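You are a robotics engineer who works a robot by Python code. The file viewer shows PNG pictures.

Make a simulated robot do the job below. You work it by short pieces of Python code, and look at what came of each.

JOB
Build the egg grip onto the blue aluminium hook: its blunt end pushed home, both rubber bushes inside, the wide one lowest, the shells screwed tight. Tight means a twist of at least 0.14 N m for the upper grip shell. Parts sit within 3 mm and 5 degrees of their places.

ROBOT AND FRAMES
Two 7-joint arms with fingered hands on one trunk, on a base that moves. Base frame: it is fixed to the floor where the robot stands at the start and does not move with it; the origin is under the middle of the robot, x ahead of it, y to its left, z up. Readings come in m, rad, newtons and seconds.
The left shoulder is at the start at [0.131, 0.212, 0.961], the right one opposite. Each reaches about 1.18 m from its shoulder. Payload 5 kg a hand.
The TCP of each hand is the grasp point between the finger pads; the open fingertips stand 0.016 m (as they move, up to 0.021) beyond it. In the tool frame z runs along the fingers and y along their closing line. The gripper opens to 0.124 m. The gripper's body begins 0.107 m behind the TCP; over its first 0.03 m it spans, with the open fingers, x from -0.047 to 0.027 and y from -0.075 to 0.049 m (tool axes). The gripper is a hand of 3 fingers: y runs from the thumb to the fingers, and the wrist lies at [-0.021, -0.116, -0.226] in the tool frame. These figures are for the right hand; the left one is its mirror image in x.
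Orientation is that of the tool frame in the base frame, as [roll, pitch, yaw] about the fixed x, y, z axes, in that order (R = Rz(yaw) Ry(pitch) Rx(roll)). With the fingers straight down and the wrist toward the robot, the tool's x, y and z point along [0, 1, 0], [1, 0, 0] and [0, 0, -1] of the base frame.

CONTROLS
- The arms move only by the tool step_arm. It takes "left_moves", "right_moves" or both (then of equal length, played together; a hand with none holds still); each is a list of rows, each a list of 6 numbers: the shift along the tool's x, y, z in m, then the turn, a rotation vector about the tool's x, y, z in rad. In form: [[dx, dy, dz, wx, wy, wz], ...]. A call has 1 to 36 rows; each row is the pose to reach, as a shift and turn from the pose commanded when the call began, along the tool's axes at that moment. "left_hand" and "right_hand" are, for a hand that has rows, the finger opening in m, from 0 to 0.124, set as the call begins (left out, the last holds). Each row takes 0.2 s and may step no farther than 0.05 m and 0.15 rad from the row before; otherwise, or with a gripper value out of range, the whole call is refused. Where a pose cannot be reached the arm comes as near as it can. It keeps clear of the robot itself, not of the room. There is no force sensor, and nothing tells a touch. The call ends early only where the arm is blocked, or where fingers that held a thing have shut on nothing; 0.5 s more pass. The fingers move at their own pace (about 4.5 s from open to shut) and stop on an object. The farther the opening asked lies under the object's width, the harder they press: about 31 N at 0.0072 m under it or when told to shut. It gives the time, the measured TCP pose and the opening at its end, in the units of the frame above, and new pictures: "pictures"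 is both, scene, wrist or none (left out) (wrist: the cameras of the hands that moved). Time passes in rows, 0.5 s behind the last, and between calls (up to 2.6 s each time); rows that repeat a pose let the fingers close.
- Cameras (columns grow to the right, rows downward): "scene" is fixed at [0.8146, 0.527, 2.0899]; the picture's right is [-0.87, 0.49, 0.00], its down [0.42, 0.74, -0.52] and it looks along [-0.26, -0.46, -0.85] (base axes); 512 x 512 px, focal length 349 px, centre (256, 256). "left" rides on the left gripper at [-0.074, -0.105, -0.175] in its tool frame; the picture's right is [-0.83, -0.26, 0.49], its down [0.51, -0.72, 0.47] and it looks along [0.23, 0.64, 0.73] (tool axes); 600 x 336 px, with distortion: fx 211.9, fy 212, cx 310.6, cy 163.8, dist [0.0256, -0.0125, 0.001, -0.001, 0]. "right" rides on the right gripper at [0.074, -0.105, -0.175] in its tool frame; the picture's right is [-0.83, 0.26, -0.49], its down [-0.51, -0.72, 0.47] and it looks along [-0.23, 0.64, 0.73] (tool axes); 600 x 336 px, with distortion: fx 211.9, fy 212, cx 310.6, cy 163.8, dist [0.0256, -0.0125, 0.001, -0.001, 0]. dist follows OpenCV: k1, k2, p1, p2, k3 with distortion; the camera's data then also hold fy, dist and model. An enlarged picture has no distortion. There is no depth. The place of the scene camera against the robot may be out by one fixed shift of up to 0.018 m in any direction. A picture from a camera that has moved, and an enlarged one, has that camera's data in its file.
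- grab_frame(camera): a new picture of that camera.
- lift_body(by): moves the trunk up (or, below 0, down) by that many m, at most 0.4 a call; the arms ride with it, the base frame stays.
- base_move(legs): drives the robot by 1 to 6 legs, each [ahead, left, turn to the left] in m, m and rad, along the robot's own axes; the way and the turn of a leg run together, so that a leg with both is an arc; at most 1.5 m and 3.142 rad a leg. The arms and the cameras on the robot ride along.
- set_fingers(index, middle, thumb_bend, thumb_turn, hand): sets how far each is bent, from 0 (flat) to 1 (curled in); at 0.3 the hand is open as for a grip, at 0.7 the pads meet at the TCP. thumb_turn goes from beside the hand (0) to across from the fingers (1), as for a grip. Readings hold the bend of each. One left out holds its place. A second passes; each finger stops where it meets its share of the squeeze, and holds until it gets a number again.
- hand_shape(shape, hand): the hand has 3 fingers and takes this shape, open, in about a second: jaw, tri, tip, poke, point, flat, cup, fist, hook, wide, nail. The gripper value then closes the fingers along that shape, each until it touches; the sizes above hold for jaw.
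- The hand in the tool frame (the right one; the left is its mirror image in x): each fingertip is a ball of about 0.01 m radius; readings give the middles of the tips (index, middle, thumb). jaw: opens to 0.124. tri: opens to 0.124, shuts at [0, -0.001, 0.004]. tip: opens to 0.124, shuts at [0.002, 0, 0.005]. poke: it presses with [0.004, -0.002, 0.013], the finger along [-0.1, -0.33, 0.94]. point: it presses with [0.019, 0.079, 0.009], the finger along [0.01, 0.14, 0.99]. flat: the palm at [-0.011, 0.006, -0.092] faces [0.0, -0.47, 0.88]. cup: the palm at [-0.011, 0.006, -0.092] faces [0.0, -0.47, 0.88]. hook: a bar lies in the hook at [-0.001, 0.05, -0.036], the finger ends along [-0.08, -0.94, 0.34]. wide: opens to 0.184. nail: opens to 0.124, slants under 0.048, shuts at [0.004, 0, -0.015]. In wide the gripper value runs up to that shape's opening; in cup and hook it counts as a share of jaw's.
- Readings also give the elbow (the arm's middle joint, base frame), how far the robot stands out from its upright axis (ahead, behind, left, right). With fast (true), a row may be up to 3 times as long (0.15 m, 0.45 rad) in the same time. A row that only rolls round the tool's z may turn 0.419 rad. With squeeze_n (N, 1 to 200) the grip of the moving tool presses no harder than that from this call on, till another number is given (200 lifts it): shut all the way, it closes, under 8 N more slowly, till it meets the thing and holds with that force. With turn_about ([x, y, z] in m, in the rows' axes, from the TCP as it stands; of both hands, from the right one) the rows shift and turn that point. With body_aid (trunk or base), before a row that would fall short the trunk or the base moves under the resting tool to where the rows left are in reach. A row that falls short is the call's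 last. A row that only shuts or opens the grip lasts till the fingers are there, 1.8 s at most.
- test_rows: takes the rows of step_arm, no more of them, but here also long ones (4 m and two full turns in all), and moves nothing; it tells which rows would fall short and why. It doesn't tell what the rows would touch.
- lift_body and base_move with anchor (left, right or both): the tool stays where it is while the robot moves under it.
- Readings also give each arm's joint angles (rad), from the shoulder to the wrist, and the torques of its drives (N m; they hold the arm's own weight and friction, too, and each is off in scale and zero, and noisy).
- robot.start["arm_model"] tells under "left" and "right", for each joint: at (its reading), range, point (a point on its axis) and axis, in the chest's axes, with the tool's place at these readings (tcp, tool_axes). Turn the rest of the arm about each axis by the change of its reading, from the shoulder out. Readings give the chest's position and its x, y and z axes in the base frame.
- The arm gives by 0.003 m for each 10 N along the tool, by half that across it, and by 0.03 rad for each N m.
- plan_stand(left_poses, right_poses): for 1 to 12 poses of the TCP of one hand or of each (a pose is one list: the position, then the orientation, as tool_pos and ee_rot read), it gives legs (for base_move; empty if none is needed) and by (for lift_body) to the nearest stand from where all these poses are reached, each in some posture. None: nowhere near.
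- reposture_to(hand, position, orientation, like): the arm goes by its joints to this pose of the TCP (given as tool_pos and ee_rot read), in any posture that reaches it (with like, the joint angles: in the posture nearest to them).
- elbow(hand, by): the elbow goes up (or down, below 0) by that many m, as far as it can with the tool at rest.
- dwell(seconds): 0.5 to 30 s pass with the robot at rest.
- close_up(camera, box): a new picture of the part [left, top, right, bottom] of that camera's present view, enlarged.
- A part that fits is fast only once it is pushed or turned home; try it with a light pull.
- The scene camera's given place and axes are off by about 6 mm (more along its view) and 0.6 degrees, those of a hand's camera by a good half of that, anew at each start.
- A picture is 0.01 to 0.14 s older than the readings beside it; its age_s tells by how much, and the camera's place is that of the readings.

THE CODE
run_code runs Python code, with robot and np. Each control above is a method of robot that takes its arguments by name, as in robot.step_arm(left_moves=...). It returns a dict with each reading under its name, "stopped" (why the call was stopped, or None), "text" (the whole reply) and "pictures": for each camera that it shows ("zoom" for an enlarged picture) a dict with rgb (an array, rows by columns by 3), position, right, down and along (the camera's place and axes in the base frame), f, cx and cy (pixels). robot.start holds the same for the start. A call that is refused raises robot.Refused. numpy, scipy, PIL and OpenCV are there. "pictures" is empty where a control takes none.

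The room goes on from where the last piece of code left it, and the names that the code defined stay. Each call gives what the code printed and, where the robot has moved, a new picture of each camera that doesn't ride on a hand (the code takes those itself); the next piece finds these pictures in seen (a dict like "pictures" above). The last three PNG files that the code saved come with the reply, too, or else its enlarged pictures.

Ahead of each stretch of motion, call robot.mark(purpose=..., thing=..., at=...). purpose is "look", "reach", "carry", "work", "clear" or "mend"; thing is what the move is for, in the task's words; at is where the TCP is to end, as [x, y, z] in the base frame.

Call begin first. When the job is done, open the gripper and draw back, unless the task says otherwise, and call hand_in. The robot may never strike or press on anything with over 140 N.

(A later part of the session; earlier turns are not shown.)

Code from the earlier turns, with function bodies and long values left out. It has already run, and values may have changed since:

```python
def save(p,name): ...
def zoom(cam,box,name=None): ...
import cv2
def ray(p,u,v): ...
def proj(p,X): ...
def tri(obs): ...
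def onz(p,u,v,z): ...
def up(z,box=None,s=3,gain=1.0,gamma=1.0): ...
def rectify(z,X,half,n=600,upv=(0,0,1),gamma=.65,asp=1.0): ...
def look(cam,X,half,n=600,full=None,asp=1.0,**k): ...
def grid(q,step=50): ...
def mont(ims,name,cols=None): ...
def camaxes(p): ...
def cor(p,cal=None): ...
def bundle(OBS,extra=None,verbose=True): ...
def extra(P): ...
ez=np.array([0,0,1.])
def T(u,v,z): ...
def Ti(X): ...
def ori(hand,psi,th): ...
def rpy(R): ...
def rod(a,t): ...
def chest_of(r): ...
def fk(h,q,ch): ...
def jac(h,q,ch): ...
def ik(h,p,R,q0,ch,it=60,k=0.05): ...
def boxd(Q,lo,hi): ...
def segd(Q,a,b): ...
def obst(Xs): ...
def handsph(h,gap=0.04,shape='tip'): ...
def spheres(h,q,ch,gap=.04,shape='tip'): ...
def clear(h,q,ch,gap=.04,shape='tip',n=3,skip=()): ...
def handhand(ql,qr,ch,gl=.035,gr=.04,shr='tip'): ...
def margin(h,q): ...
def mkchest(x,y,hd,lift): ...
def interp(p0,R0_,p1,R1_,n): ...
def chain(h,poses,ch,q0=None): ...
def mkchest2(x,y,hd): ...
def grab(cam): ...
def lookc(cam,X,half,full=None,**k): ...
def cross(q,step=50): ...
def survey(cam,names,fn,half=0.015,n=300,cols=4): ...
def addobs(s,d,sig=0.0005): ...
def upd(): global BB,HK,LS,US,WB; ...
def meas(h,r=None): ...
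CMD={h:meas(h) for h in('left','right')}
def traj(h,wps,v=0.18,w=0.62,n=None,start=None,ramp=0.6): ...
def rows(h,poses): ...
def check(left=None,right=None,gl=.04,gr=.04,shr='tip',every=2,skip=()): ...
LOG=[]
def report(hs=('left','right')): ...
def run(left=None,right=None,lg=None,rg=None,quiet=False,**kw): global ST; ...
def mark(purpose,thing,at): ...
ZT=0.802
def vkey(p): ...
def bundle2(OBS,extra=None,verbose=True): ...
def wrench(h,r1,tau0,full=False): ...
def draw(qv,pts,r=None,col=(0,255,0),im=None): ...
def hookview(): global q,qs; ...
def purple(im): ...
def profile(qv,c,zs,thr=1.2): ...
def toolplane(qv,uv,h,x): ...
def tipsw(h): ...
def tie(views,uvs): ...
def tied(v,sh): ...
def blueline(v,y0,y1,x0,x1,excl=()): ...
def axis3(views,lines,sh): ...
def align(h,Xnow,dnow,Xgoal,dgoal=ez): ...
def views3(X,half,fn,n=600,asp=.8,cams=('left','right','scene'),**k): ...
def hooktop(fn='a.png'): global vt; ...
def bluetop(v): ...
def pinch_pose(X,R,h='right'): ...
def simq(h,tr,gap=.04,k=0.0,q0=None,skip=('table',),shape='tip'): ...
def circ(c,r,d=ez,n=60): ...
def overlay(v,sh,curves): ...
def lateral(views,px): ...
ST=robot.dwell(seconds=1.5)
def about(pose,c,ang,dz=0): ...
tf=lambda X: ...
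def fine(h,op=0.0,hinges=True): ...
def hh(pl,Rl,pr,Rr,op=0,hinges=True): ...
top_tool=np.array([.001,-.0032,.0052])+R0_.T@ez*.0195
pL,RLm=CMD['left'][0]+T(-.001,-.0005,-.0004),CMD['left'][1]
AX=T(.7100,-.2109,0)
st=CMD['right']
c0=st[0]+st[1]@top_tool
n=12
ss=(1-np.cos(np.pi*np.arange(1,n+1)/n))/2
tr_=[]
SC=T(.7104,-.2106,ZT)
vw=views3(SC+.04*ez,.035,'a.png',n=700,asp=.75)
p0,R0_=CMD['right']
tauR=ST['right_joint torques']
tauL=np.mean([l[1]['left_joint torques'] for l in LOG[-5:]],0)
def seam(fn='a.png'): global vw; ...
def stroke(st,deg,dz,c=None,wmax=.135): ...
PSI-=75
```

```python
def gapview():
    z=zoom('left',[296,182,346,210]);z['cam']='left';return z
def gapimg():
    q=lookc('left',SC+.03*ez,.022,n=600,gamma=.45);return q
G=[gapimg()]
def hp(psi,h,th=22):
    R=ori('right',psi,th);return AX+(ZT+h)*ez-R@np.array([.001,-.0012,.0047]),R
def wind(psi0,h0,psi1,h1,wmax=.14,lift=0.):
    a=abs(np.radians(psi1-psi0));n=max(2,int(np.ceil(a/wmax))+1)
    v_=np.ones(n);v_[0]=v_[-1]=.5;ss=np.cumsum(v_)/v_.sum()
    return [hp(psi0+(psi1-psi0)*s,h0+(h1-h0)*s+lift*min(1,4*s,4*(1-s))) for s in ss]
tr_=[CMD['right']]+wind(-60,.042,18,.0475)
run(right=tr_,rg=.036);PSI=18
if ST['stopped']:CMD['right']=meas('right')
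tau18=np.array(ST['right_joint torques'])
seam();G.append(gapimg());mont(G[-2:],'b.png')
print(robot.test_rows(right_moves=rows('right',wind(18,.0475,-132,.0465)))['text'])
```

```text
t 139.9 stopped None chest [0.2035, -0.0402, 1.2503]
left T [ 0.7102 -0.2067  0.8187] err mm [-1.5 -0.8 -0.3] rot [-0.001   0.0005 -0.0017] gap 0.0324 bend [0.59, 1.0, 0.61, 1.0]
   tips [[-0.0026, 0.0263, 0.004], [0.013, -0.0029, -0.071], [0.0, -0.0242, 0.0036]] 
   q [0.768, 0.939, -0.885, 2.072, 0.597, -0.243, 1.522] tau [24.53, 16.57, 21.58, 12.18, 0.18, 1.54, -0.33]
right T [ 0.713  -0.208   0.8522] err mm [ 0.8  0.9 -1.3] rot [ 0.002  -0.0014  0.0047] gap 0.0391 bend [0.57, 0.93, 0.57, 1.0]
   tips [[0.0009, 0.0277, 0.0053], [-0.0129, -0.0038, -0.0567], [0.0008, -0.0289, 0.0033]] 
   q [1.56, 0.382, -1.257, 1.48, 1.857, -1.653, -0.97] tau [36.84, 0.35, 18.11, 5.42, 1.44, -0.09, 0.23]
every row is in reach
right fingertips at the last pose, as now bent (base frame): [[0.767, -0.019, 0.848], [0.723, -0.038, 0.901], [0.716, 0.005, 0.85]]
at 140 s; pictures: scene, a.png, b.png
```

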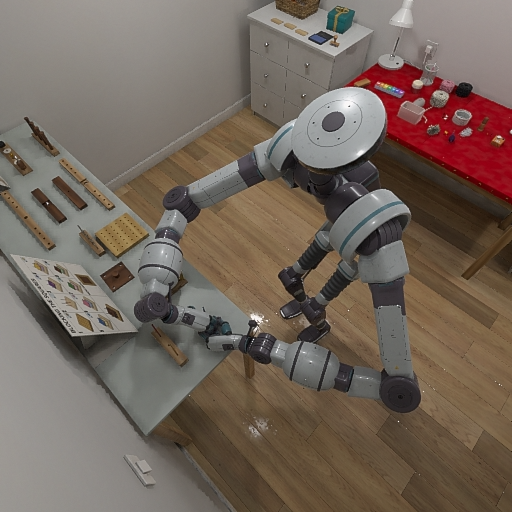

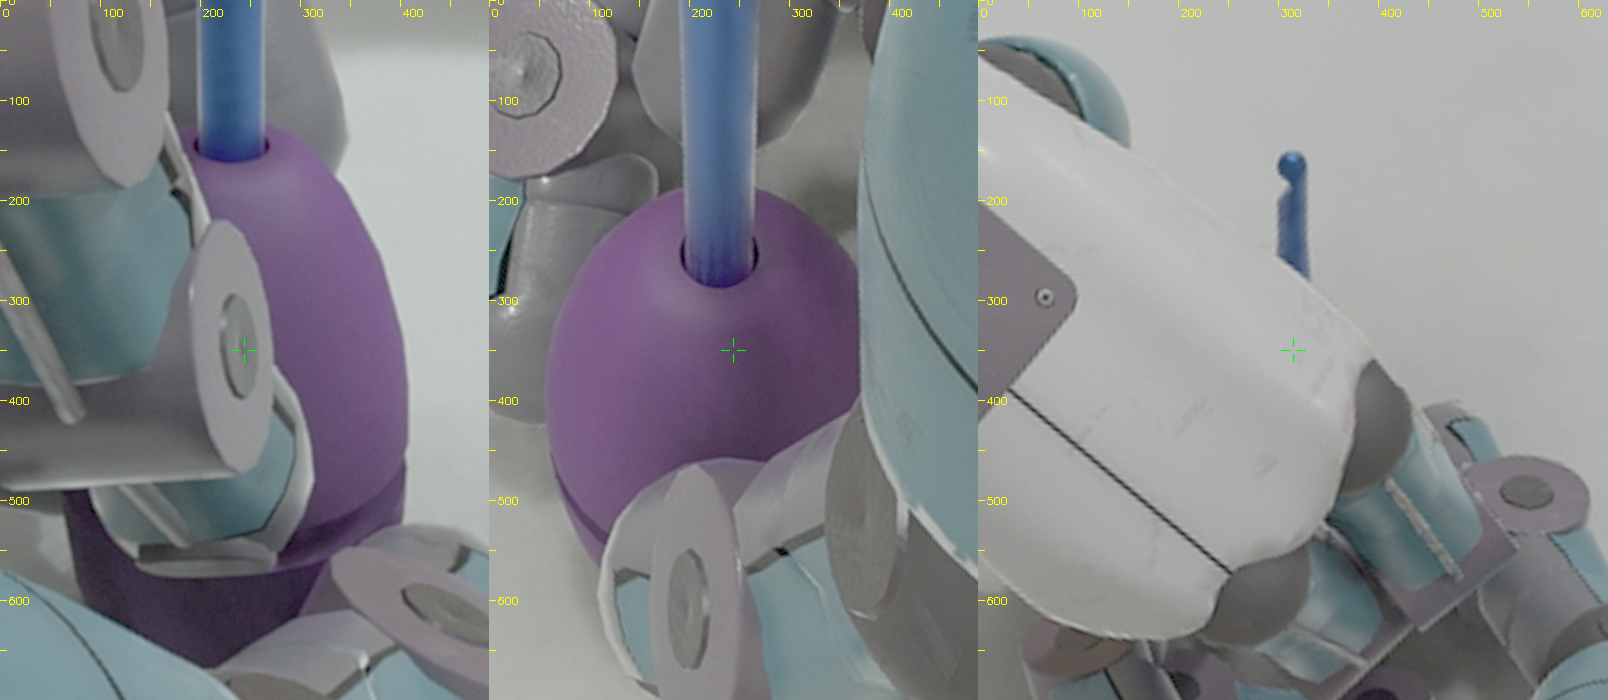

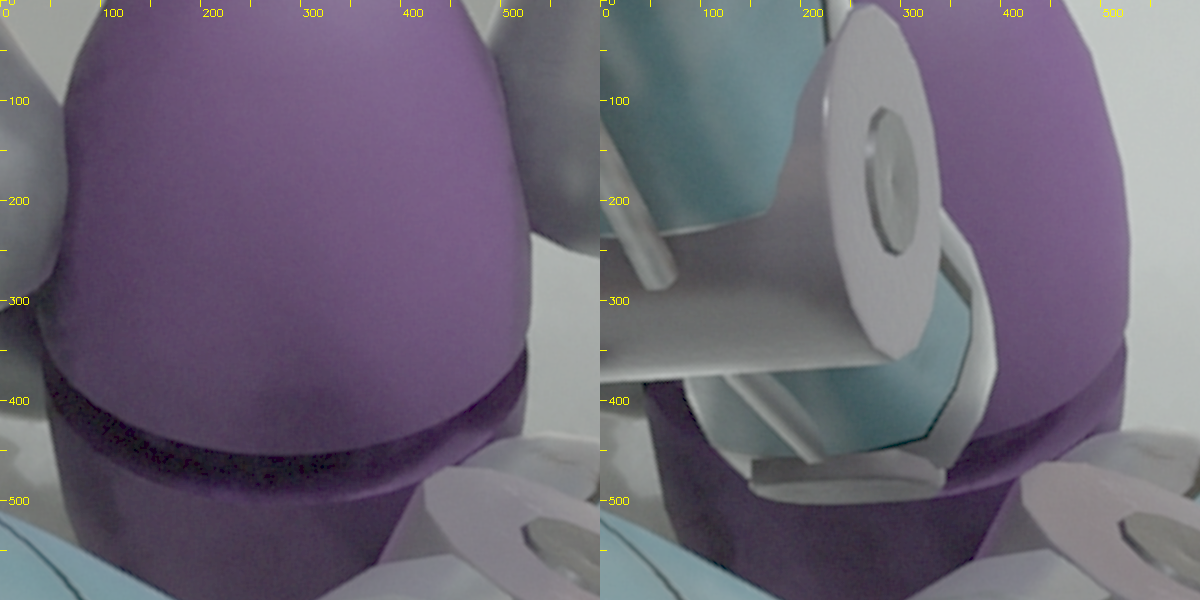

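```python
tr_=[CMD['right']]*2+wind(18,.0475,-132,.047)
print(min(hh(pL,RLm,*x,op=-.001) for x in tr_))
run(right=tr_,rg=0.0,squeeze_n=9);PSI=-132
if ST['stopped']:CMD['right']=meas('right')
seam();G.append(gapimg());mont([G[0],G[-1]],'b.png')
```

```text
(np.float64(0.0016439786537183968), 'idx hinge', 'idx nail')
t 145.6 stopped None chest [0.2034, -0.0396, 1.2507]
left T [ 0.71   -0.2067  0.8187] err mm [-1.7 -0.8 -0.3] rot [-0.0014 -0.0011 -0.0018] gap 0.0325 bend [0.6, 1.0, 0.61, 1.0]
   tips [[-0.0016, 0.0252, 0.004], [0.013, -0.0029, -0.071], [-0.0011, -0.0236, 0.0029]] 
   q [0.766, 0.939, -0.89, 2.068, 0.599, -0.239, 1.52] tau [24.08, 16.82, 20.56, 13.24, 0.24, 1.36, -0.41]
right T [ 0.7097 -0.2141  0.8545] err mm [ 0.6 -0.4  1.5] rot [ 0.0021 -0.0051  0.0021] gap 0.0269 bend [0.63, 1.0, 0.61, 1.0]
   tips [[0.0022, 0.0201, 0.0055], [-0.013, -0.003, -0.0706], [-0.0006, -0.0243, 0.0029]] 
   q [1.119, 0.518, -1.107, 2.258, 0.147, -1.74, 1.778] tau [24.41, 3.0, 13.41, 7.83, -0.64, 0.79, 0.26]
at 146 s; pictures: scene, a.png, b.png
```

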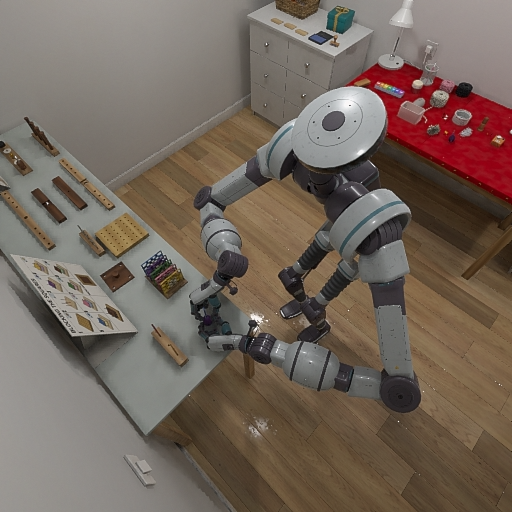

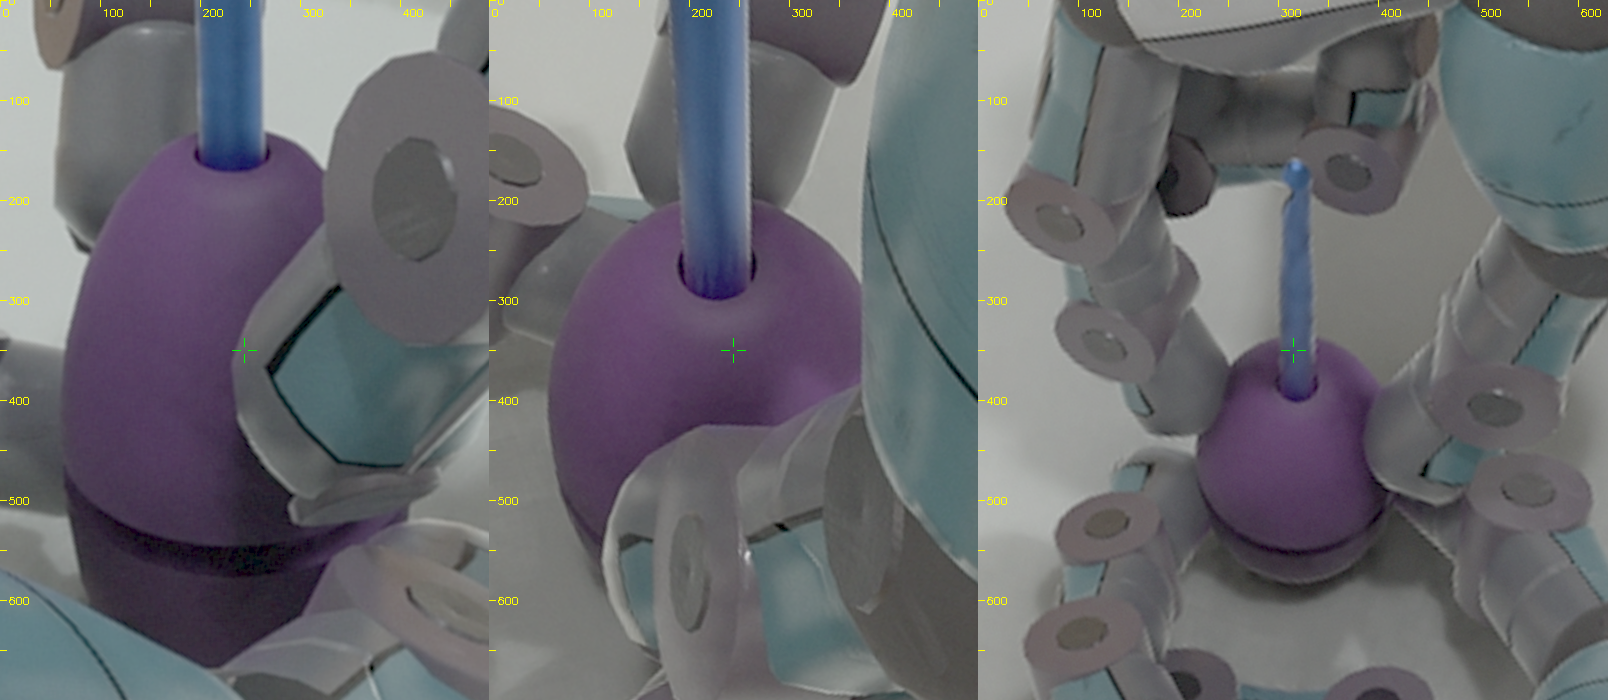

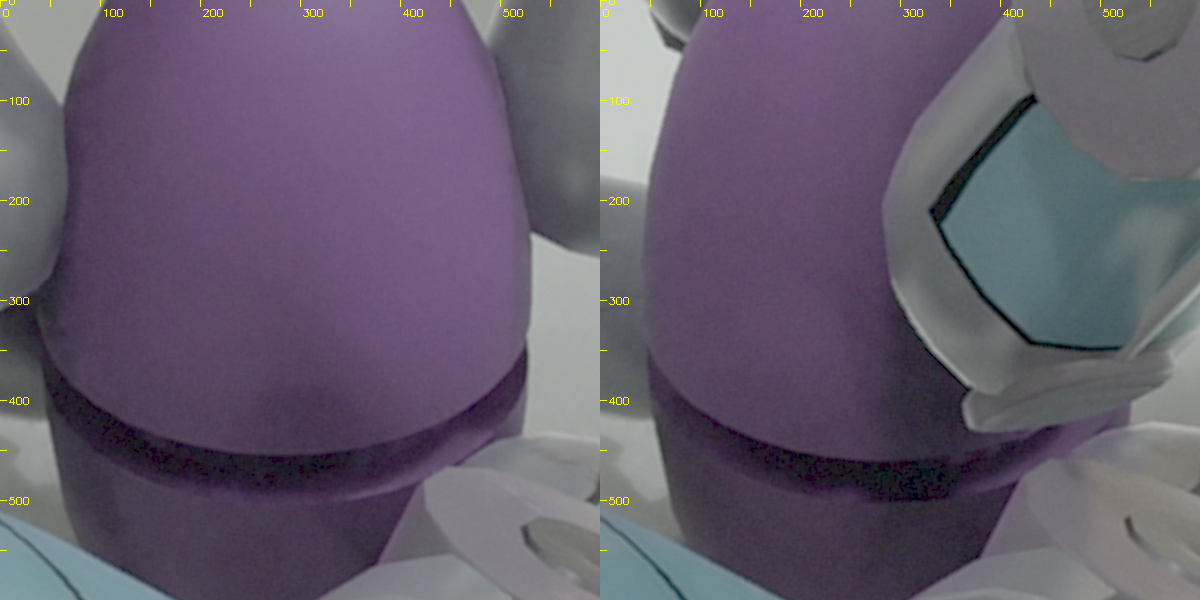

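```python
from scipy.ndimage import map_coordinates, gaussian_filter1d
def unwrap(q,dx=-11):
    qc=cor(q);a0=np.arctan2(*(qc['position']-SC)[[1,0]]);A=a0+np.radians(np.linspace(-65,45,330));Z=np.arange(.034,.020,-.00004)
    X=SC+np.stack([.0175*np.cos(A)[None]+0*Z[:,None],.0175*np.sin(A)[None]+0*Z[:,None],Z[:,None]+0*A[None]],2)
    uv=proj(qc,X.reshape(-1,3))+[dx,0]
    return np.stack([map_coordinates(q['rgb'][...,c].astype(float),[uv[:,1],uv[:,0]],order=1).reshape(len(Z),len(A)) for c in range(3)],2),Z
def showgap(qs,fn):
    ims=[]
    for q_ in qs:
        U,Z=unwrap(q_);U=cv2.blur(U,(15,1));ims.append({'rgb':np.clip((U-35)*3,0,255).astype(np.uint8)})
    mont(ims,fn,min(5,len(ims)))
def gapmm(q_,cols=(60,150)):
    U,Z=unwrap(q_);g=gaussian_filter1d(U[:,cols[0]:cols[1],:2].mean((1,2)),4,order=1);i=g.argmin();j=i+g[i:i+130].argmax();return round((Z[i]-Z[j])*1000,2)
showgap([G[0],G[-1]],'a.png');print([[gapmm(q_,c) for c in((40,90),(90,140),(140,190))] for q_ in(G[0],G[-1])])
```

```text
[[np.float64(4.28), np.float64(4.44), np.float64(3.44)], [np.float64(0.56), np.float64(3.72), np.float64(2.96)]]
at 146 s; pictures: a.png
```

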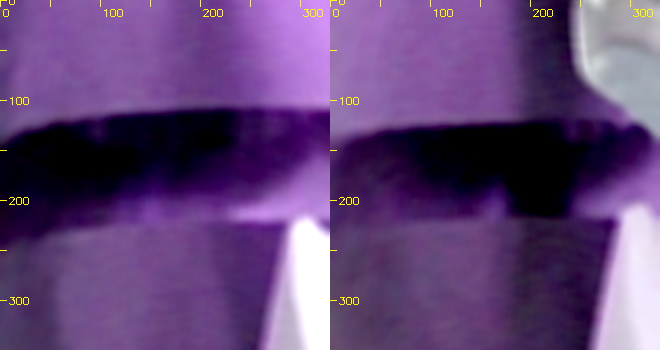

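```python
GS=[G[0],G[-1]];HV=[]
def headimg(): return lookc('left',SC+.147*ez,.012,n=330,gamma=.7)
def cycle(h0=.047,psi_end=-130,h=.047,sq=9):
    global PSI
    run(right=[CMD['right']]+wind(PSI,h0+.0015,18,h,lift=.002),rg=.033,quiet=True)
    if ST['stopped']:CMD['right']=meas('right');return False
    run(right=[CMD['right']]*2+wind(18,h,psi_end,h-.0005),rg=0.0,squeeze_n=sq,quiet=True);PSI=psi_end
    if ST['stopped']:CMD['right']=meas('right');return False
    report();GS.append(gapimg());HV.append(headimg());return .029<ST['left_finger_gap']<.036
HV.append(headimg())
for i in range(2):
    if not cycle():break
seam();showgap(GS,'b.png');mont(HV,'c.png')
```

```text
t 156.3 stopped None chest [0.2043, -0.0401, 1.2517]
left T [ 0.7103 -0.2067  0.8188] err mm [-1.4 -0.8 -0.2] rot [-0.001   0.0005 -0.0017] gap 0.0325 bend [0.6, 1.0, 0.61, 1.0]
   tips [[-0.0016, 0.0252, 0.004], [0.013, -0.0029, -0.071], [-0.0011, -0.0236, 0.0029]] 
   q [0.768, 0.939, -0.89, 2.07, 0.599, -0.239, 1.522] tau [23.73, 17.24, 19.8, 12.49, 0.18, 1.37, -0.41]
right T [ 0.7083 -0.214   0.8527] err mm [-0.9 -0.2  0.2] rot [ 0.0085 -0.004  -0.0018] gap 0.0234 bend [0.62, 1.0, 0.62, 1.0]
   tips [[0.0025, 0.0214, 0.006], [-0.0114, -0.0023, -0.0704], [-0.0002, -0.0222, 0.0023]] 
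   q [1.162, 0.552, -1.143, 2.26, 0.19, -1.7, 1.799] tau [26.13, 3.2, 14.07, 7.26, -0.84, 0.61, 0.34]
t 167.3 stopped None chest [0.2042, -0.0401, 1.2518]
left T [ 0.7103 -0.2067  0.8188] err mm [-1.4 -0.8 -0.2] rot [-0.001   0.0005 -0.0017] gap 0.0329 bend [0.6, 1.0, 0.61, 1.0]
   tips [[-0.0016, 0.0252, 0.004], [0.013, -0.0029, -0.071], [-0.001, -0.0242, 0.0031]] 
   q [0.768, 0.939, -0.89, 2.068, 0.599, -0.239, 1.522] tau [23.85, 15.75, 20.3, 12.95, 0.24, 1.58, -0.4]
right T [ 0.7096 -0.2144  0.854 ] err mm [ 0.4 -0.7  1.5] rot [ 0.0002 -0.0045  0.0029] gap 0.0235 bend [0.63, 1.0, 0.62, 1.0]
   tips [[0.002, 0.0198, 0.0058], [-0.0117, -0.0028, -0.0714], [0.0004, -0.0231, 0.003]] 
   q [1.201, 0.564, -1.185, 2.262, 0.204, -1.695, 1.831] tau [24.6, 3.46, 14.33, 6.6, -0.82, 0.63, 0.26]
at 167 s; pictures: scene, a.png, b.png, c.png
```

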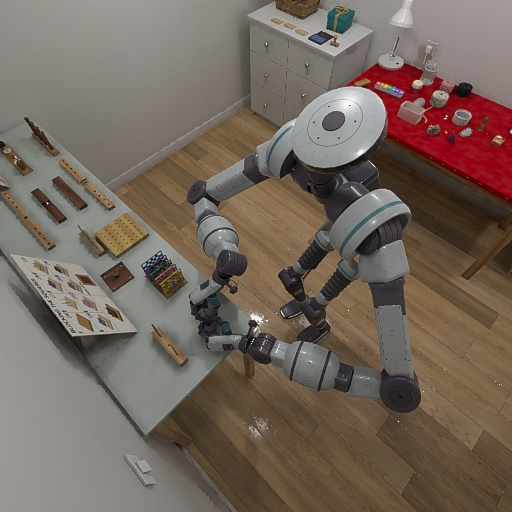

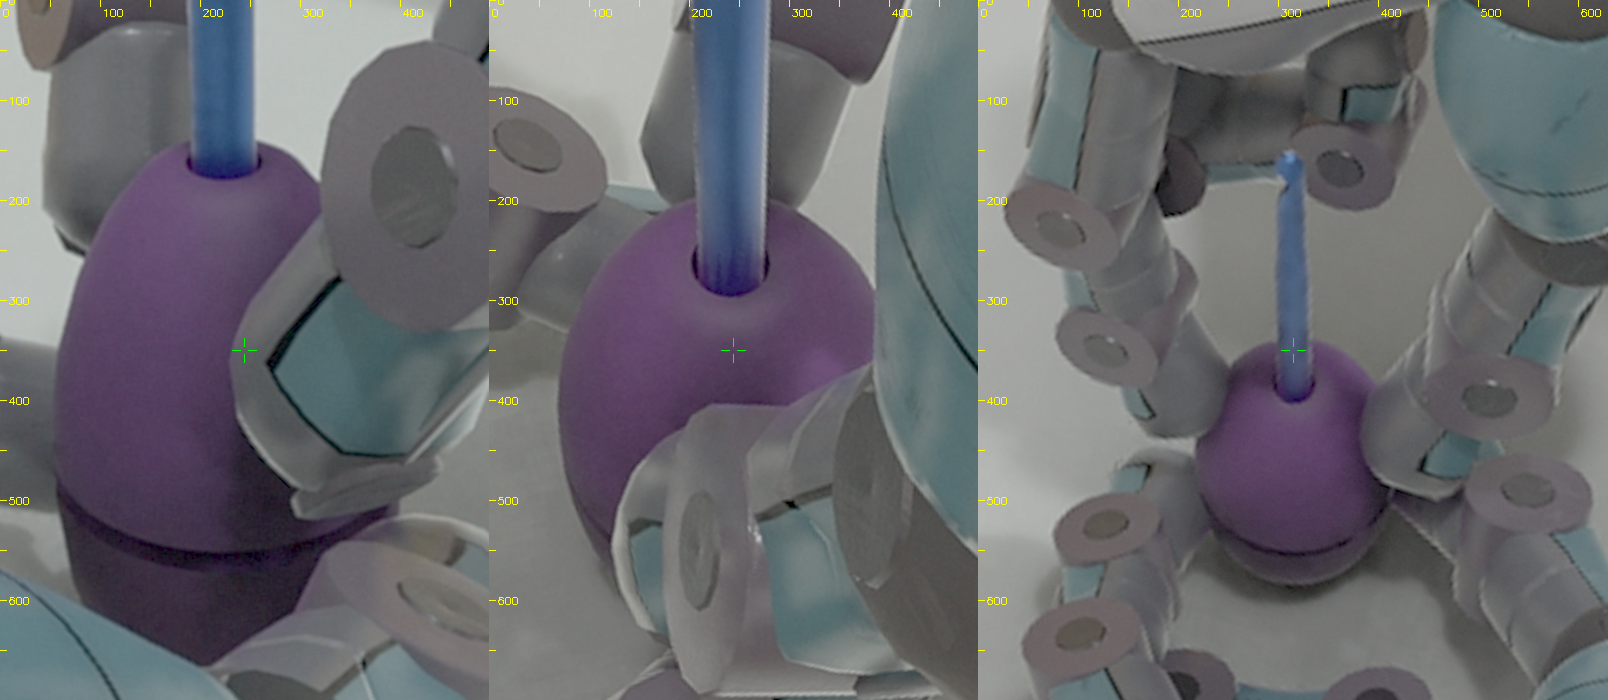

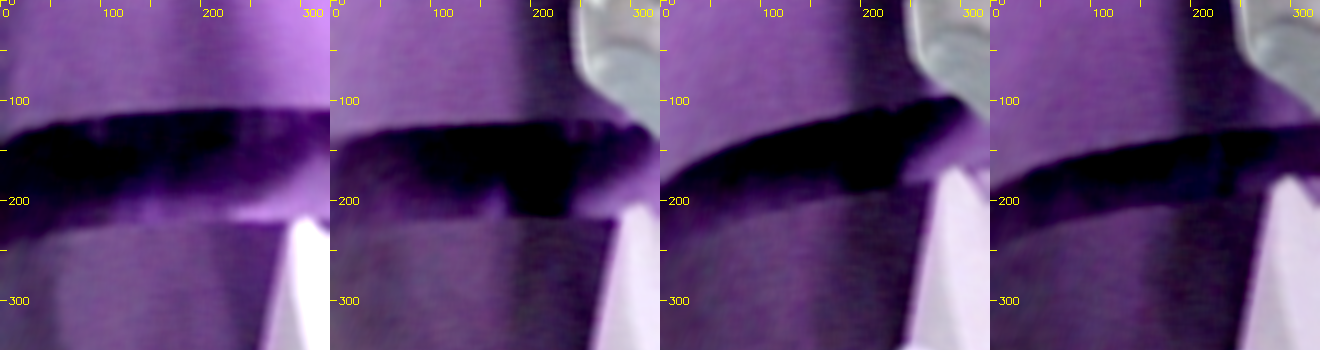

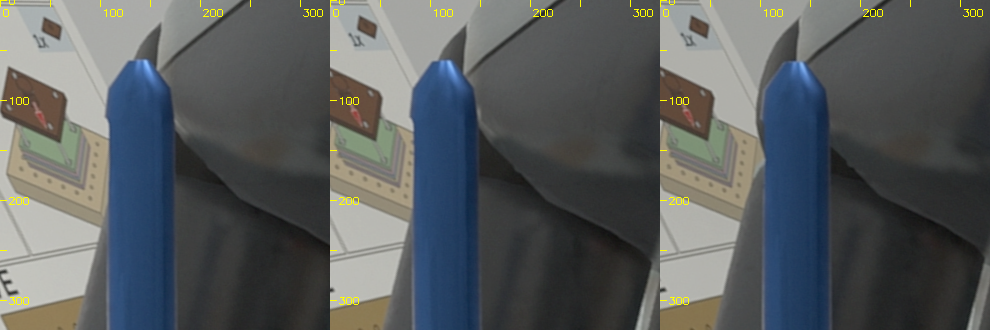

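```python
import inspect
print(PSI, ST.keys())
print(ST['text'][:3000])
seam()
```

```text
-130 dict_keys(['stopped', 'text', 'clock', 'left_tool_pos', 'left_ee_rot', 'left_finger_gap', 'left_shape', 'left_bend', 'left_fingertips', 'left_joint angles', 'left_joint torques', 'left_elbow', 'right_tool_pos', 'right_ee_rot', 'right_finger_gap', 'right_shape', 'right_bend', 'right_fingertips', 'right_joint angles', 'right_joint torques', 'right_elbow', "right joints allow a turn about the tool's z of", 'trunk travel left (down, up)', 'robot x, y, heading', 'stands out', 'chest position', 'chest axes', 'pictures'])
clock: 167.3
left_tool_pos: [0.7398, -0.0023, 0.8188]
left_ee_rot: [-3.141, 1.153, 1.588]
left_finger_gap: 0.0329
left_shape: tip
left_bend: [0.6, 1.0, 0.61, 1.0]
left_fingertips: [[-0.0016, 0.0252, 0.004], [0.013, -0.0029, -0.071], [-0.001, -0.0242, 0.0031]]
left_joint angles: [0.768, 0.939, -0.89, 2.068, 0.599, -0.239, 1.522]
left_joint torques: [23.85, 15.75, 20.3, 12.95, 0.24, 1.58, -0.4]
left_elbow: [0.334, 0.5416, 0.956]
right_tool_pos: [0.7412, -0.0099, 0.854]
right_ee_rot: [3.138, -0.387, 1.157]
right_finger_gap: 0.0235
right_shape: tip
right_bend: [0.63, 1.0, 0.62, 1.0]
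right_fingertips: [[0.002, 0.0198, 0.0058], [-0.0117, -0.0028, -0.0714], [0.0004, -0.0231, 0.003]]
right_joint angles: [1.201, 0.564, -1.185, 2.262, 0.204, -1.695, 1.831]
right_joint torques: [24.6, 3.46, 14.33, 6.6, -0.82, 0.63, 0.26]
right_elbow: [0.5153, -0.4813, 0.9387]
right joints allow a turn about the tool's z of: [1.047, -6.283]
trunk travel left (down, up): [-0.436, 0.127]
robot x, y, heading: [0.1477, -0.041, -0.003]
stands out: [0.648, 0.26, 0.675, 0.526]
chest position: [0.2042, -0.0401, 1.2518]
chest axes: [[0.8916, 0.0, -0.4528], [0.0, 1.0, 0.0001], [0.4528, -0.0001, 0.8916]]
at 167 s; pictures: a.png
```

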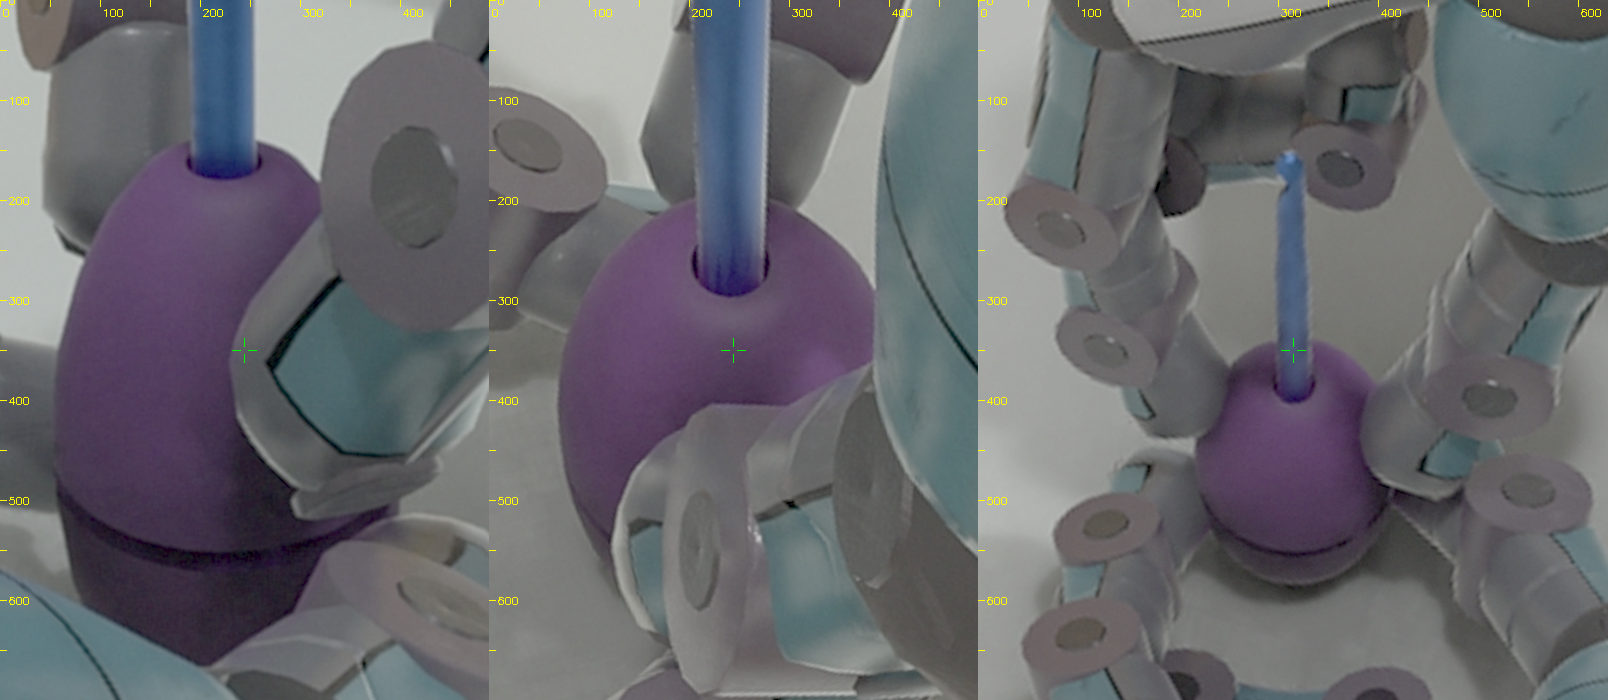

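```python
mark('work','upper grip shell',hp(-130,.0465)[0])
ok=cycle(h0=.0465,h=.0465);print(ok)
showgap(GS[-4:],'a.png');mont(HV[-4:],'b.png')
```

```text
t 178.2 stopped None chest [0.2043, -0.0399, 1.2516]
left T [ 0.7104 -0.2056  0.8196] err mm [-1.3  0.3  0.6] rot [-0.001   0.0005 -0.0017] gap 0.0328 bend [0.59, 1.0, 0.61, 1.0]
   tips [[-0.0016, 0.0252, 0.004], [0.013, -0.0029, -0.071], [-0.0002, -0.0232, 0.0026]] 
   q [0.77, 0.941, -0.89, 2.07, 0.6, -0.241, 1.522] tau [23.37, 16.55, 19.87, 12.0, 0.12, 1.22, -0.47]
right T [ 0.7084 -0.2139  0.8531] err mm [-0.8 -0.2  1.1] rot [ 0.0095 -0.0074  0.0014] gap 0.0212 bend [0.62, 1.0, 0.64, 1.0]
   tips [[0.0022, 0.0199, 0.0046], [-0.0119, -0.0031, -0.071], [-0.0001, -0.0215, 0.0043]] 
   q [1.239, 0.579, -1.227, 2.264, 0.225, -1.677, 1.874] tau [26.77, 2.79, 15.24, 7.06, -0.98, 0.93, 0.35]
True
at 178 s; pictures: scene, a.png, b.png
```

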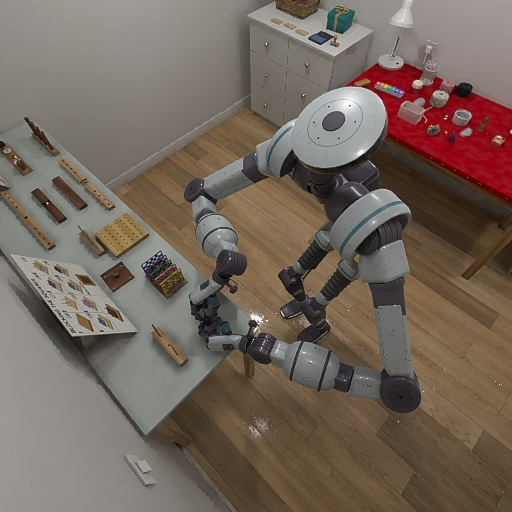

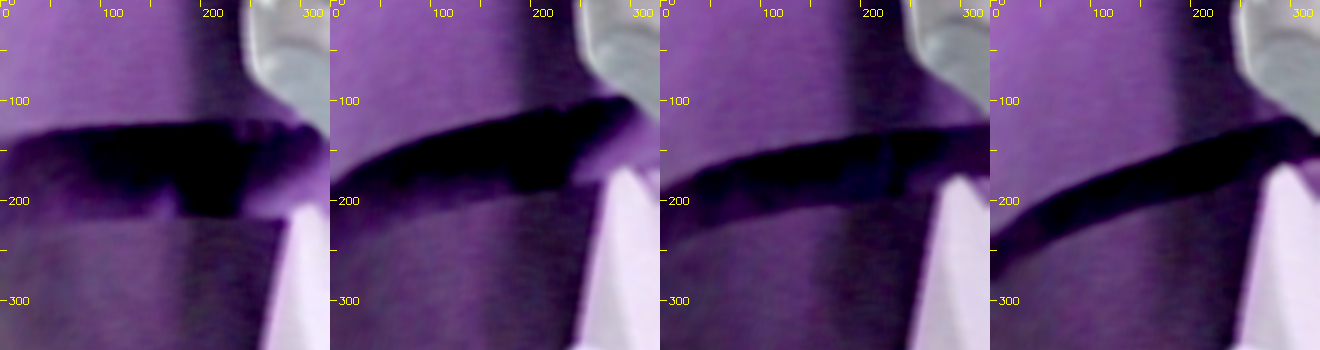

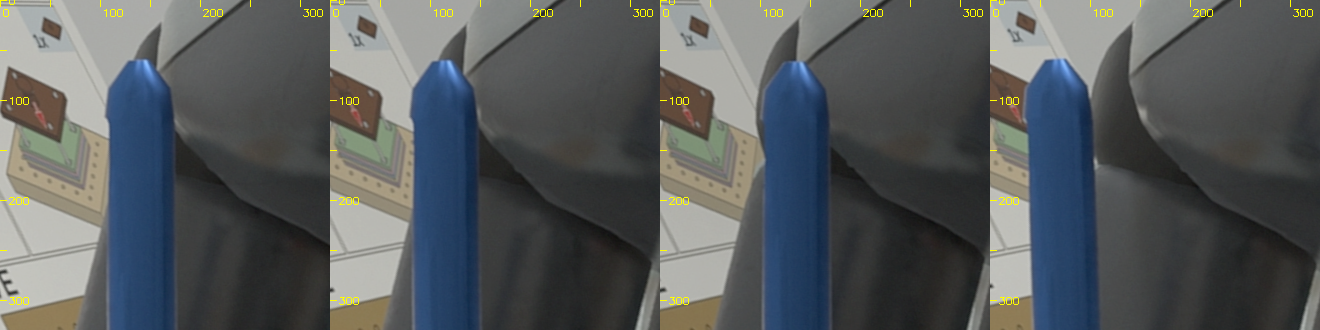

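```python
seam()
for h in ('left','right'):
    p,R=meas(h);t=np.array(ST[h+'_fingertips']);print(h,[np.round(Ti(p+R@t[i]),4) for i in (0,2)], np.round(Ti(p+R@(t[0]+t[2])/2),4))
```

```text
left [array([ 0.7336, -0.2164,  0.8194]), array([ 0.6874, -0.202 ,  0.8187])] [ 0.7105 -0.2092  0.8191]
right [array([ 0.7261, -0.2237,  0.8497]), array([ 0.6929, -0.1989,  0.8491])] [ 0.7095 -0.2113  0.8494]
at 178 s; pictures: a.png
```

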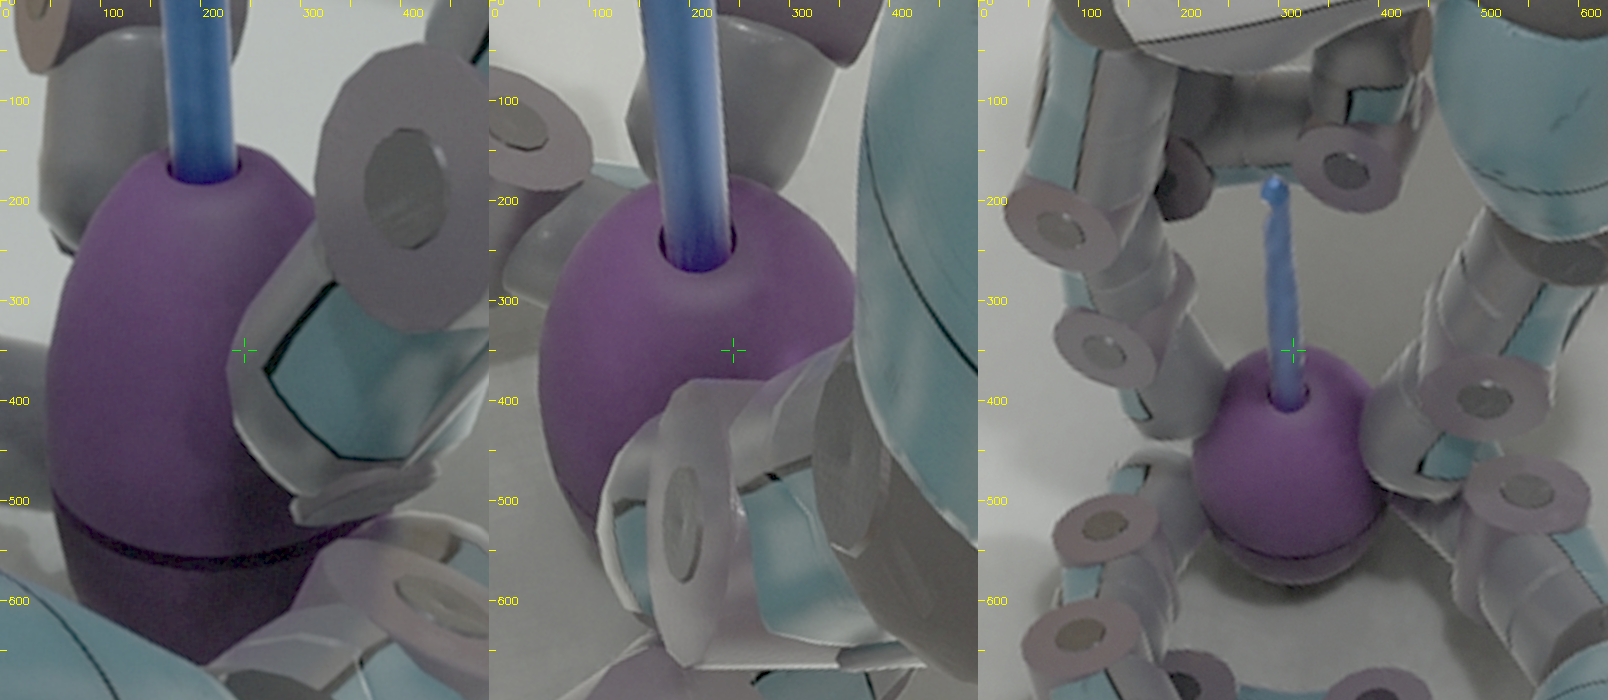

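```python
pL,RLm=meas('left')
print('psi  ',' '.join('%6.3f'%h for h in (.038,.040,.042,.043,.044,.045,.046,.047)))
for psi in range(30,-141,-10):
    print('%4d '%psi,' '.join('%6.1f'%(1000*hh(pL,RLm,*hp(psi,h))[0]) for h in (.038,.040,.042,.043,.044,.045,.046,.047)), hh(pL,RLm,*hp(psi,.042))[1:])
for c,s in LOG[-10:]: print(s['clock'],s['right_finger_gap'],s['left_finger_gap'],s['right_joint torques'],s['left_joint torques'])
```

```text
psi    0.038  0.040  0.042  0.043  0.044  0.045  0.046  0.047
  30    -3.2   -2.2   -0.4    0.1    0.7    1.3    2.0    2.8 ('th hinge', 'idx')
  20     0.9    1.4    1.7    1.9    2.3    2.8    3.2    3.5 ('th hinge', 'idx nail')
  10     4.9    5.3    5.9    6.1    6.0    6.0    6.2    6.4 ('th hinge', 'idx')
   0     8.7    9.6   10.0   10.3   10.4   10.4   10.5   10.6 ('th hinge', 'idx')
 -10     7.7    9.5   11.3   12.2   13.2   13.7   14.2   14.8 ('idx2 hinge', 'mid2 hinge')
 -20    10.7   12.5   13.4   13.9   14.4   15.0   15.6   16.3 ('mid hinge', 'idx nail')
 -30     7.5    8.1    9.0    9.6    9.9   10.3   10.7   11.2 ('idx2 hinge', 'idx hinge')
 -40     2.9    3.9    4.8    5.2    5.6    6.2    6.8    7.4 ('idx2 hinge', 'idx hinge')
 -50     2.5    3.0    4.0    4.6    5.3    5.9    6.5    7.1 ('idx2 hinge', 'idx hinge')
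 -60    -1.0   -0.1    0.9    1.5    2.1    2.8    3.3    3.8 ('idx hinge', 'idx')
 -70    -3.7   -3.7   -2.1   -1.2   -1.0   -0.6    0.0    0.8 ('idx hinge', 'idx nail')
 -80    -5.2   -3.6   -2.2   -1.7   -0.9   -0.8   -0.5    0.1 ('idx hinge', 'idx nail')
 -90    -3.9   -2.7   -1.3   -1.1   -0.6    0.1    0.7    1.4 ('idx hinge', 'idx nail')
-100    -2.1   -1.7   -1.1   -0.4    0.4    1.3    2.1    2.8 ('idx hinge', 'idx nail')
-110    -2.0   -0.2    1.7    2.1    2.6    3.2    3.9    4.7 ('th', 'th nail')
-120    -3.4   -1.7    0.1    1.1    1.6    2.0    2.6    3.2 ('th', 'th nail')
-130    -3.6   -1.8   -0.2    0.6    1.4    2.3    2.6    2.8 ('th', 'th nail')
-140    -2.9   -0.9   -0.8   -0.3    0.4    1.2    2.0    2.8 ('th hinge', 'th nail')
133.7 0.0239 0.0325 [35.17, 0.97, 17.38, 4.64, 1.06, -0.11, 0.2] [24.63, 15.25, 19.71, 11.29, 0.19, 1.45, -0.43]
136.2 0.0229 0.0324 [27.37, 7.18, 15.11, 5.27, 0.28, 0.96, 0.21] [23.2, 16.27, 22.1, 14.17, 0.13, 1.48, -0.49]
139.9 0.0391 0.0324 [36.84, 0.35, 18.11, 5.42, 1.44, -0.09, 0.23] [24.53, 16.57, 21.58, 12.18, 0.18, 1.54, -0.33]
145.6 0.0269 0.0325 [24.41, 3.0, 13.41, 7.83, -0.64, 0.79, 0.26] [24.08, 16.82, 20.56, 13.24, 0.24, 1.36, -0.41]
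150.6 0.0357 0.0325 [37.23, 0.92, 17.88, 5.42, 1.32, 0.01, 0.24] [24.94, 17.23, 20.01, 12.1, 0.12, 1.53, -0.51]
156.3 0.0234 0.0325 [26.13, 3.2, 14.07, 7.26, -0.84, 0.61, 0.34] [23.73, 17.24, 19.8, 12.49, 0.18, 1.37, -0.41]
161.8 0.0327 0.0326 [37.39, 0.61, 18.73, 4.64, 1.41, -0.04, 0.23] [24.59, 17.92, 19.38, 12.43, 0.23, 1.36, -0.46]
167.3 0.0235 0.0329 [24.6, 3.46, 14.33, 6.6, -0.82, 0.63, 0.26] [23.85, 15.75, 20.3, 12.95, 0.24, 1.58, -0.4]
172.8 0.0318 0.0308 [37.61, 0.15, 18.53, 4.41, 1.4, -0.17, 0.17] [24.11, 17.29, 19.96, 12.62, 0.11, 1.26, -0.46]
178.2 0.0212 0.0328 [26.77, 2.79, 15.24, 7.06, -0.98, 0.93, 0.35] [23.37, 16.55, 19.87, 12.0, 0.12, 1.22, -0.47]
at 178 s; pictures: none, as the robot has not moved
```

```python
from scipy.spatial.transform import Rotation as Rot_
for c,s in LOG[-8:]:
    out=[]
    for h in('left','right'):
        p=np.array(s[h+'_tool_pos']);R=Rot_.from_euler('xyz',s[h+'_ee_rot']).as_matrix();t=np.array(s[h+'_fingertips'])
        out.append((np.round(Ti(p+R@(t[0]+t[2])/2),4),round(np.linalg.norm(t[0]-t[2]),4),s[h+'_finger_gap']))
    print(s['clock'],out,s['left_fingertips'][0],s['left_fingertips'][2])
for th in (16,19,22,26,30,35):
    print(th,[round(1000*hh(pL,RLm,*hp(psi,.043,th))[0],1) for psi in range(20,-131,-10)])
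```

```text
139.9 [(array([ 0.7102, -0.2109,  0.8183]), np.float64(0.0506), 0.0324), (array([ 0.7109, -0.2093,  0.8485]), np.float64(0.0566), 0.0391)] [-0.0026, 0.0263, 0.004] [0.0, -0.0242, 0.0036]
145.6 [(array([ 0.7098, -0.2104,  0.8185]), np.float64(0.0488), 0.0325), (array([ 0.7097, -0.2109,  0.8509]), np.float64(0.0446), 0.0269)] [-0.0016, 0.0252, 0.004] [-0.0011, -0.0236, 0.0029]
150.6 [(array([ 0.71  , -0.2105,  0.8185]), np.float64(0.0488), 0.0325), (array([ 0.7124, -0.2102,  0.8499]), np.float64(0.0534), 0.0357)] [-0.0016, 0.0252, 0.004] [-0.0011, -0.0236, 0.0029]
156.3 [(array([ 0.7101, -0.2105,  0.8186]), np.float64(0.0488), 0.0325), (array([ 0.7096, -0.2117,  0.8493]), np.float64(0.0438), 0.0234)] [-0.0016, 0.0252, 0.004] [-0.0011, -0.0236, 0.0029]
161.8 [(array([ 0.7099, -0.2101,  0.8181]), np.float64(0.0493), 0.0326), (array([ 0.7095, -0.2116,  0.85  ]), np.float64(0.0526), 0.0327)] [-0.0016, 0.0252, 0.004] [0.0004, -0.024, 0.0028]
167.3 [(array([ 0.7098, -0.2105,  0.8185]), np.float64(0.0494), 0.0329), (array([ 0.7101, -0.2113,  0.8504]), np.float64(0.043), 0.0235)] [-0.0016, 0.0252, 0.004] [-0.001, -0.0242, 0.0031]
172.8 [(array([ 0.7096, -0.2107,  0.8182]), np.float64(0.0493), 0.0308), (array([ 0.7113, -0.2091,  0.8481]), np.float64(0.0526), 0.0318)] [-0.0016, 0.0252, 0.004] [-0.0002, -0.0241, 0.0042]
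178.2 [(array([ 0.7105, -0.2092,  0.8191]), np.float64(0.0484), 0.0328), (array([ 0.7095, -0.2113,  0.8494]), np.float64(0.0415), 0.0212)] [-0.0016, 0.0252, 0.004] [-0.0002, -0.0232, 0.0026]
16 [np.float64(2.3), np.float64(6.2), np.float64(10.3), np.float64(13.0), np.float64(13.8), np.float64(11.0), np.float64(6.3), np.float64(4.9), np.float64(1.5), np.float64(-1.3), np.float64(-1.0), np.float64(-1.3), np.float64(-0.5), np.float64(2.7), np.float64(1.5), np.float64(0.7)]
19 [np.float64(2.1), np.float64(6.2), np.float64(10.3), np.float64(12.9), np.float64(13.8), np.float64(10.3), np.float64(5.7), np.float64(4.9), np.float64(1.5), np.float64(-1.3), np.float64(-1.3), np.float64(-1.3), np.float64(-0.5), np.float64(2.4), np.float64(1.2), np.float64(0.6)]
22 [np.float64(1.9), np.float64(6.1), np.float64(10.3), np.float64(12.2), np.float64(13.9), np.float64(9.6), np.float64(5.2), np.float64(4.6), np.float64(1.5), np.float64(-1.2), np.float64(-1.7), np.float64(-1.1), np.float64(-0.4), np.float64(2.1), np.float64(1.1), np.float64(0.6)]
26 [np.float64(1.7), np.float64(5.5), np.float64(9.3), np.float64(9.5), np.float64(13.3), np.float64(8.3), np.float64(4.5), np.float64(4.2), np.float64(1.5), np.float64(-1.4), np.float64(-2.1), np.float64(-0.9), np.float64(-0.1), np.float64(1.9), np.float64(0.9), np.float64(0.6)]
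30 [np.float64(1.6), np.float64(5.0), np.float64(6.2), np.float64(6.9), np.float64(10.6), np.float64(7.0), np.float64(3.9), np.float64(3.8), np.float64(1.5), np.float64(-1.5), np.float64(-2.5), np.float64(-1.1), np.float64(0.0), np.float64(1.7), np.float64(0.9), np.float64(0.7)]
35 [np.float64(1.6), np.float64(4.5), np.float64(2.6), np.float64(4.0), np.float64(6.9), np.float64(5.5), np.float64(3.1), np.float64(3.5), np.float64(1.5), np.float64(-1.5), np.float64(-2.7), np.float64(-1.0), np.float64(-0.0), np.float64(1.8), np.float64(0.9), np.float64(0.4)]
at 178 s; pictures: none, as the robot has not moved
```

```python
for op in (-.002,0,.003,.005):
  for h in (.039,.041,.043,.049):
    print(op,h,' '.join('%5.1f'%(1000*hh(pL,RLm,*hp(psi,h),op=op)[0]) for psi in (25,20,15,10,0,-20,-40,-50,-55,-60,-65,-70,-80,-90,-100,-120,-130)))
```

```text
-0.002 0.039   0.0   2.3   3.9   5.7   9.4  11.6   4.6   3.8   2.0   0.5  -1.1  -2.3  -3.1  -2.5  -1.3  -1.7  -1.8
-0.002 0.041   0.8   2.8   4.5   6.2  10.0  13.5   5.6   4.7   3.0   1.4  -1.1  -2.3  -1.6  -1.4   0.3  -0.0  -0.1
-0.002 0.043   2.0   3.0   4.8   6.9  10.6  15.3   6.4   5.5   3.9   2.0  -0.0  -0.8  -1.0   0.4   1.1   1.7   1.7
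-0.002 0.049   5.6   5.9   6.6   7.9  11.3  18.3   9.8   9.0   7.3   5.6   4.2   3.6   2.9   4.1   5.0   6.0   5.3
0 0.039  -0.6   1.1   3.0   5.1   9.4  11.6   3.4   2.7   1.3  -0.5  -2.0  -3.1  -4.5  -3.4  -1.5  -2.6  -2.7
0 0.041  -0.0   1.7   3.5   5.5   9.8  12.9   4.5   3.5   2.1   0.4  -1.3  -3.1  -2.8  -1.8  -1.6  -0.8  -1.1
0 0.043   0.3   1.9   4.2   6.1  10.3  13.9   5.2   4.6   3.1   1.5  -0.1  -1.2  -1.7  -1.1  -0.4   1.1   0.6
0 0.049   4.1   4.4   5.5   7.1  11.1  17.5   8.9   8.5   7.0   4.9   3.3   2.5   1.5   3.1   4.4   4.7   3.7
0.003 0.039  -2.4  -0.3   2.0   4.4   9.1   9.5   1.8   0.6   0.4  -1.8  -3.8  -5.2  -5.8  -4.0  -2.9  -3.3  -4.4
0.003 0.041  -1.8   0.4   2.6   4.9   9.6  10.4   2.7   1.6   1.2  -0.8  -2.6  -3.8  -3.8  -3.2  -2.9  -1.3  -2.6
0.003 0.043  -1.3   0.9   3.0   5.4  10.3  11.5   3.6   3.0   2.3   0.4  -1.2  -3.2  -2.7  -2.8  -1.1  -1.1  -0.8
0.003 0.049   1.9   2.7   4.3   6.4  11.3  15.6   7.8   8.1   6.4   4.5   2.3   0.6   0.5   2.3   4.5   3.4   1.8
0.005 0.039  -3.3  -0.8   1.7   4.3   7.2   7.7   1.0  -0.8   0.2  -2.2  -4.5  -6.3  -6.1  -4.2  -2.5  -3.2  -5.2
0.005 0.041  -2.5  -0.1   2.2   4.6   7.8   8.8   1.8   0.6   0.9  -1.2  -3.2  -4.7  -4.5  -2.5  -1.4  -1.9  -3.2
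0.005 0.043  -1.8   0.1   2.7   5.1   8.8  10.0   2.7   2.2   1.8  -0.1  -1.7  -2.9  -2.7  -2.2  -0.2  -2.0  -1.6
0.005 0.049   0.9   2.0   4.0   6.0  11.0  14.1   7.2   6.9   5.3   4.2   1.7  -0.3   0.5   2.0   4.4   3.1   1.1
at 178 s; pictures: none, as the robot has not moved
```

```python
def wind2(psi0,h0,psi1,h1,wmax=.14):
    a=abs(np.radians(psi1-psi0));n=max(2,int(np.ceil(a/wmax))+1)
    v_=np.ones(n);v_[0]=v_[-1]=.5;ss=np.cumsum(v_)/v_.sum();out=[]
    for s in ss:
        ps=psi0+(psi1-psi0)*s
        out.append(hp(ps,np.interp(ps,[psi0,psi0+25,-60,-10,psi1],[h0,.0495,.0495,h1,h1])))
    return out
mark('work','upper grip shell',hp(-60,.0415)[0])
run(right=[CMD['right']]+wind2(PSI,.048,16,.042),rg=.037,quiet=True);PSI=16
report()
if not ST['stopped']:
    run(right=[CMD['right']]*2+wind(16,.042,-60,.0416),rg=0.0,squeeze_n=10,quiet=True);PSI=-60
    report();GS.append(gapimg());HV.append(headimg())
    showgap(GS[-4:],'b.png');mont(HV[-4:],'c.png');seam()
```

```text
t 183.8 stopped None chest [0.2036, -0.0393, 1.2509]
left T [ 0.7105 -0.2058  0.8193] err mm [-1.2  0.1  0.3] rot [-0.001   0.0005 -0.0017] gap 0.0319 bend [0.6, 1.0, 0.61, 1.0]
   tips [[-0.0016, 0.0252, 0.004], [0.013, -0.0029, -0.071], [-0.0012, -0.0239, 0.0031]] 
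   q [0.768, 0.939, -0.887, 2.072, 0.599, -0.243, 1.522] tau [24.35, 18.66, 19.55, 12.35, 0.15, 1.2, -0.36]
right T [ 0.7131 -0.2089  0.8487] err mm [0.9 0.1 0.7] rot [ 0.0044  0.0034 -0.0019] gap 0.0365 bend [0.57, 0.93, 0.59, 1.0]
   tips [[0.0008, 0.0278, 0.0044], [-0.0126, -0.0043, -0.0573], [0.0002, -0.0303, 0.0037]] 
   q [1.649, 0.414, -1.403, 1.482, 1.955, -1.534, -0.983] tau [37.61, 0.23, 18.89, 4.3, 1.47, -0.11, 0.32]
t 187.7 stopped None chest [0.2034, -0.0394, 1.251]
left T [ 0.7102 -0.2054  0.8195] err mm [-1.5  0.5  0.5] rot [-0.001   0.0005 -0.0017] gap 0.0314 bend [0.6, 1.0, 0.61, 1.0]
   tips [[-0.0016, 0.0252, 0.004], [0.013, -0.0029, -0.071], [0.0002, -0.0243, 0.0039]] 
   q [0.77, 0.941, -0.888, 2.072, 0.6, -0.241, 1.522] tau [23.65, 16.67, 20.01, 12.33, 0.08, 1.3, -0.55]
right T [ 0.712  -0.2122  0.8484] err mm [-0.4  0.4  0.8] rot [0.0005 0.0052 0.0012] gap 0.0237 bend [0.62, 0.98, 0.62, 1.0]
   tips [[0.0023, 0.0213, 0.0052], [-0.013, -0.004, -0.0656], [0.0, -0.0257, 0.004]] 
   q [1.553, 0.778, -1.405, 1.998, 1.255, -0.813, 0.492] tau [29.04, 4.87, 18.57, 4.59, 0.46, 1.42, 0.34]
at 188 s; pictures: scene, b.png, c.png, a.png
```

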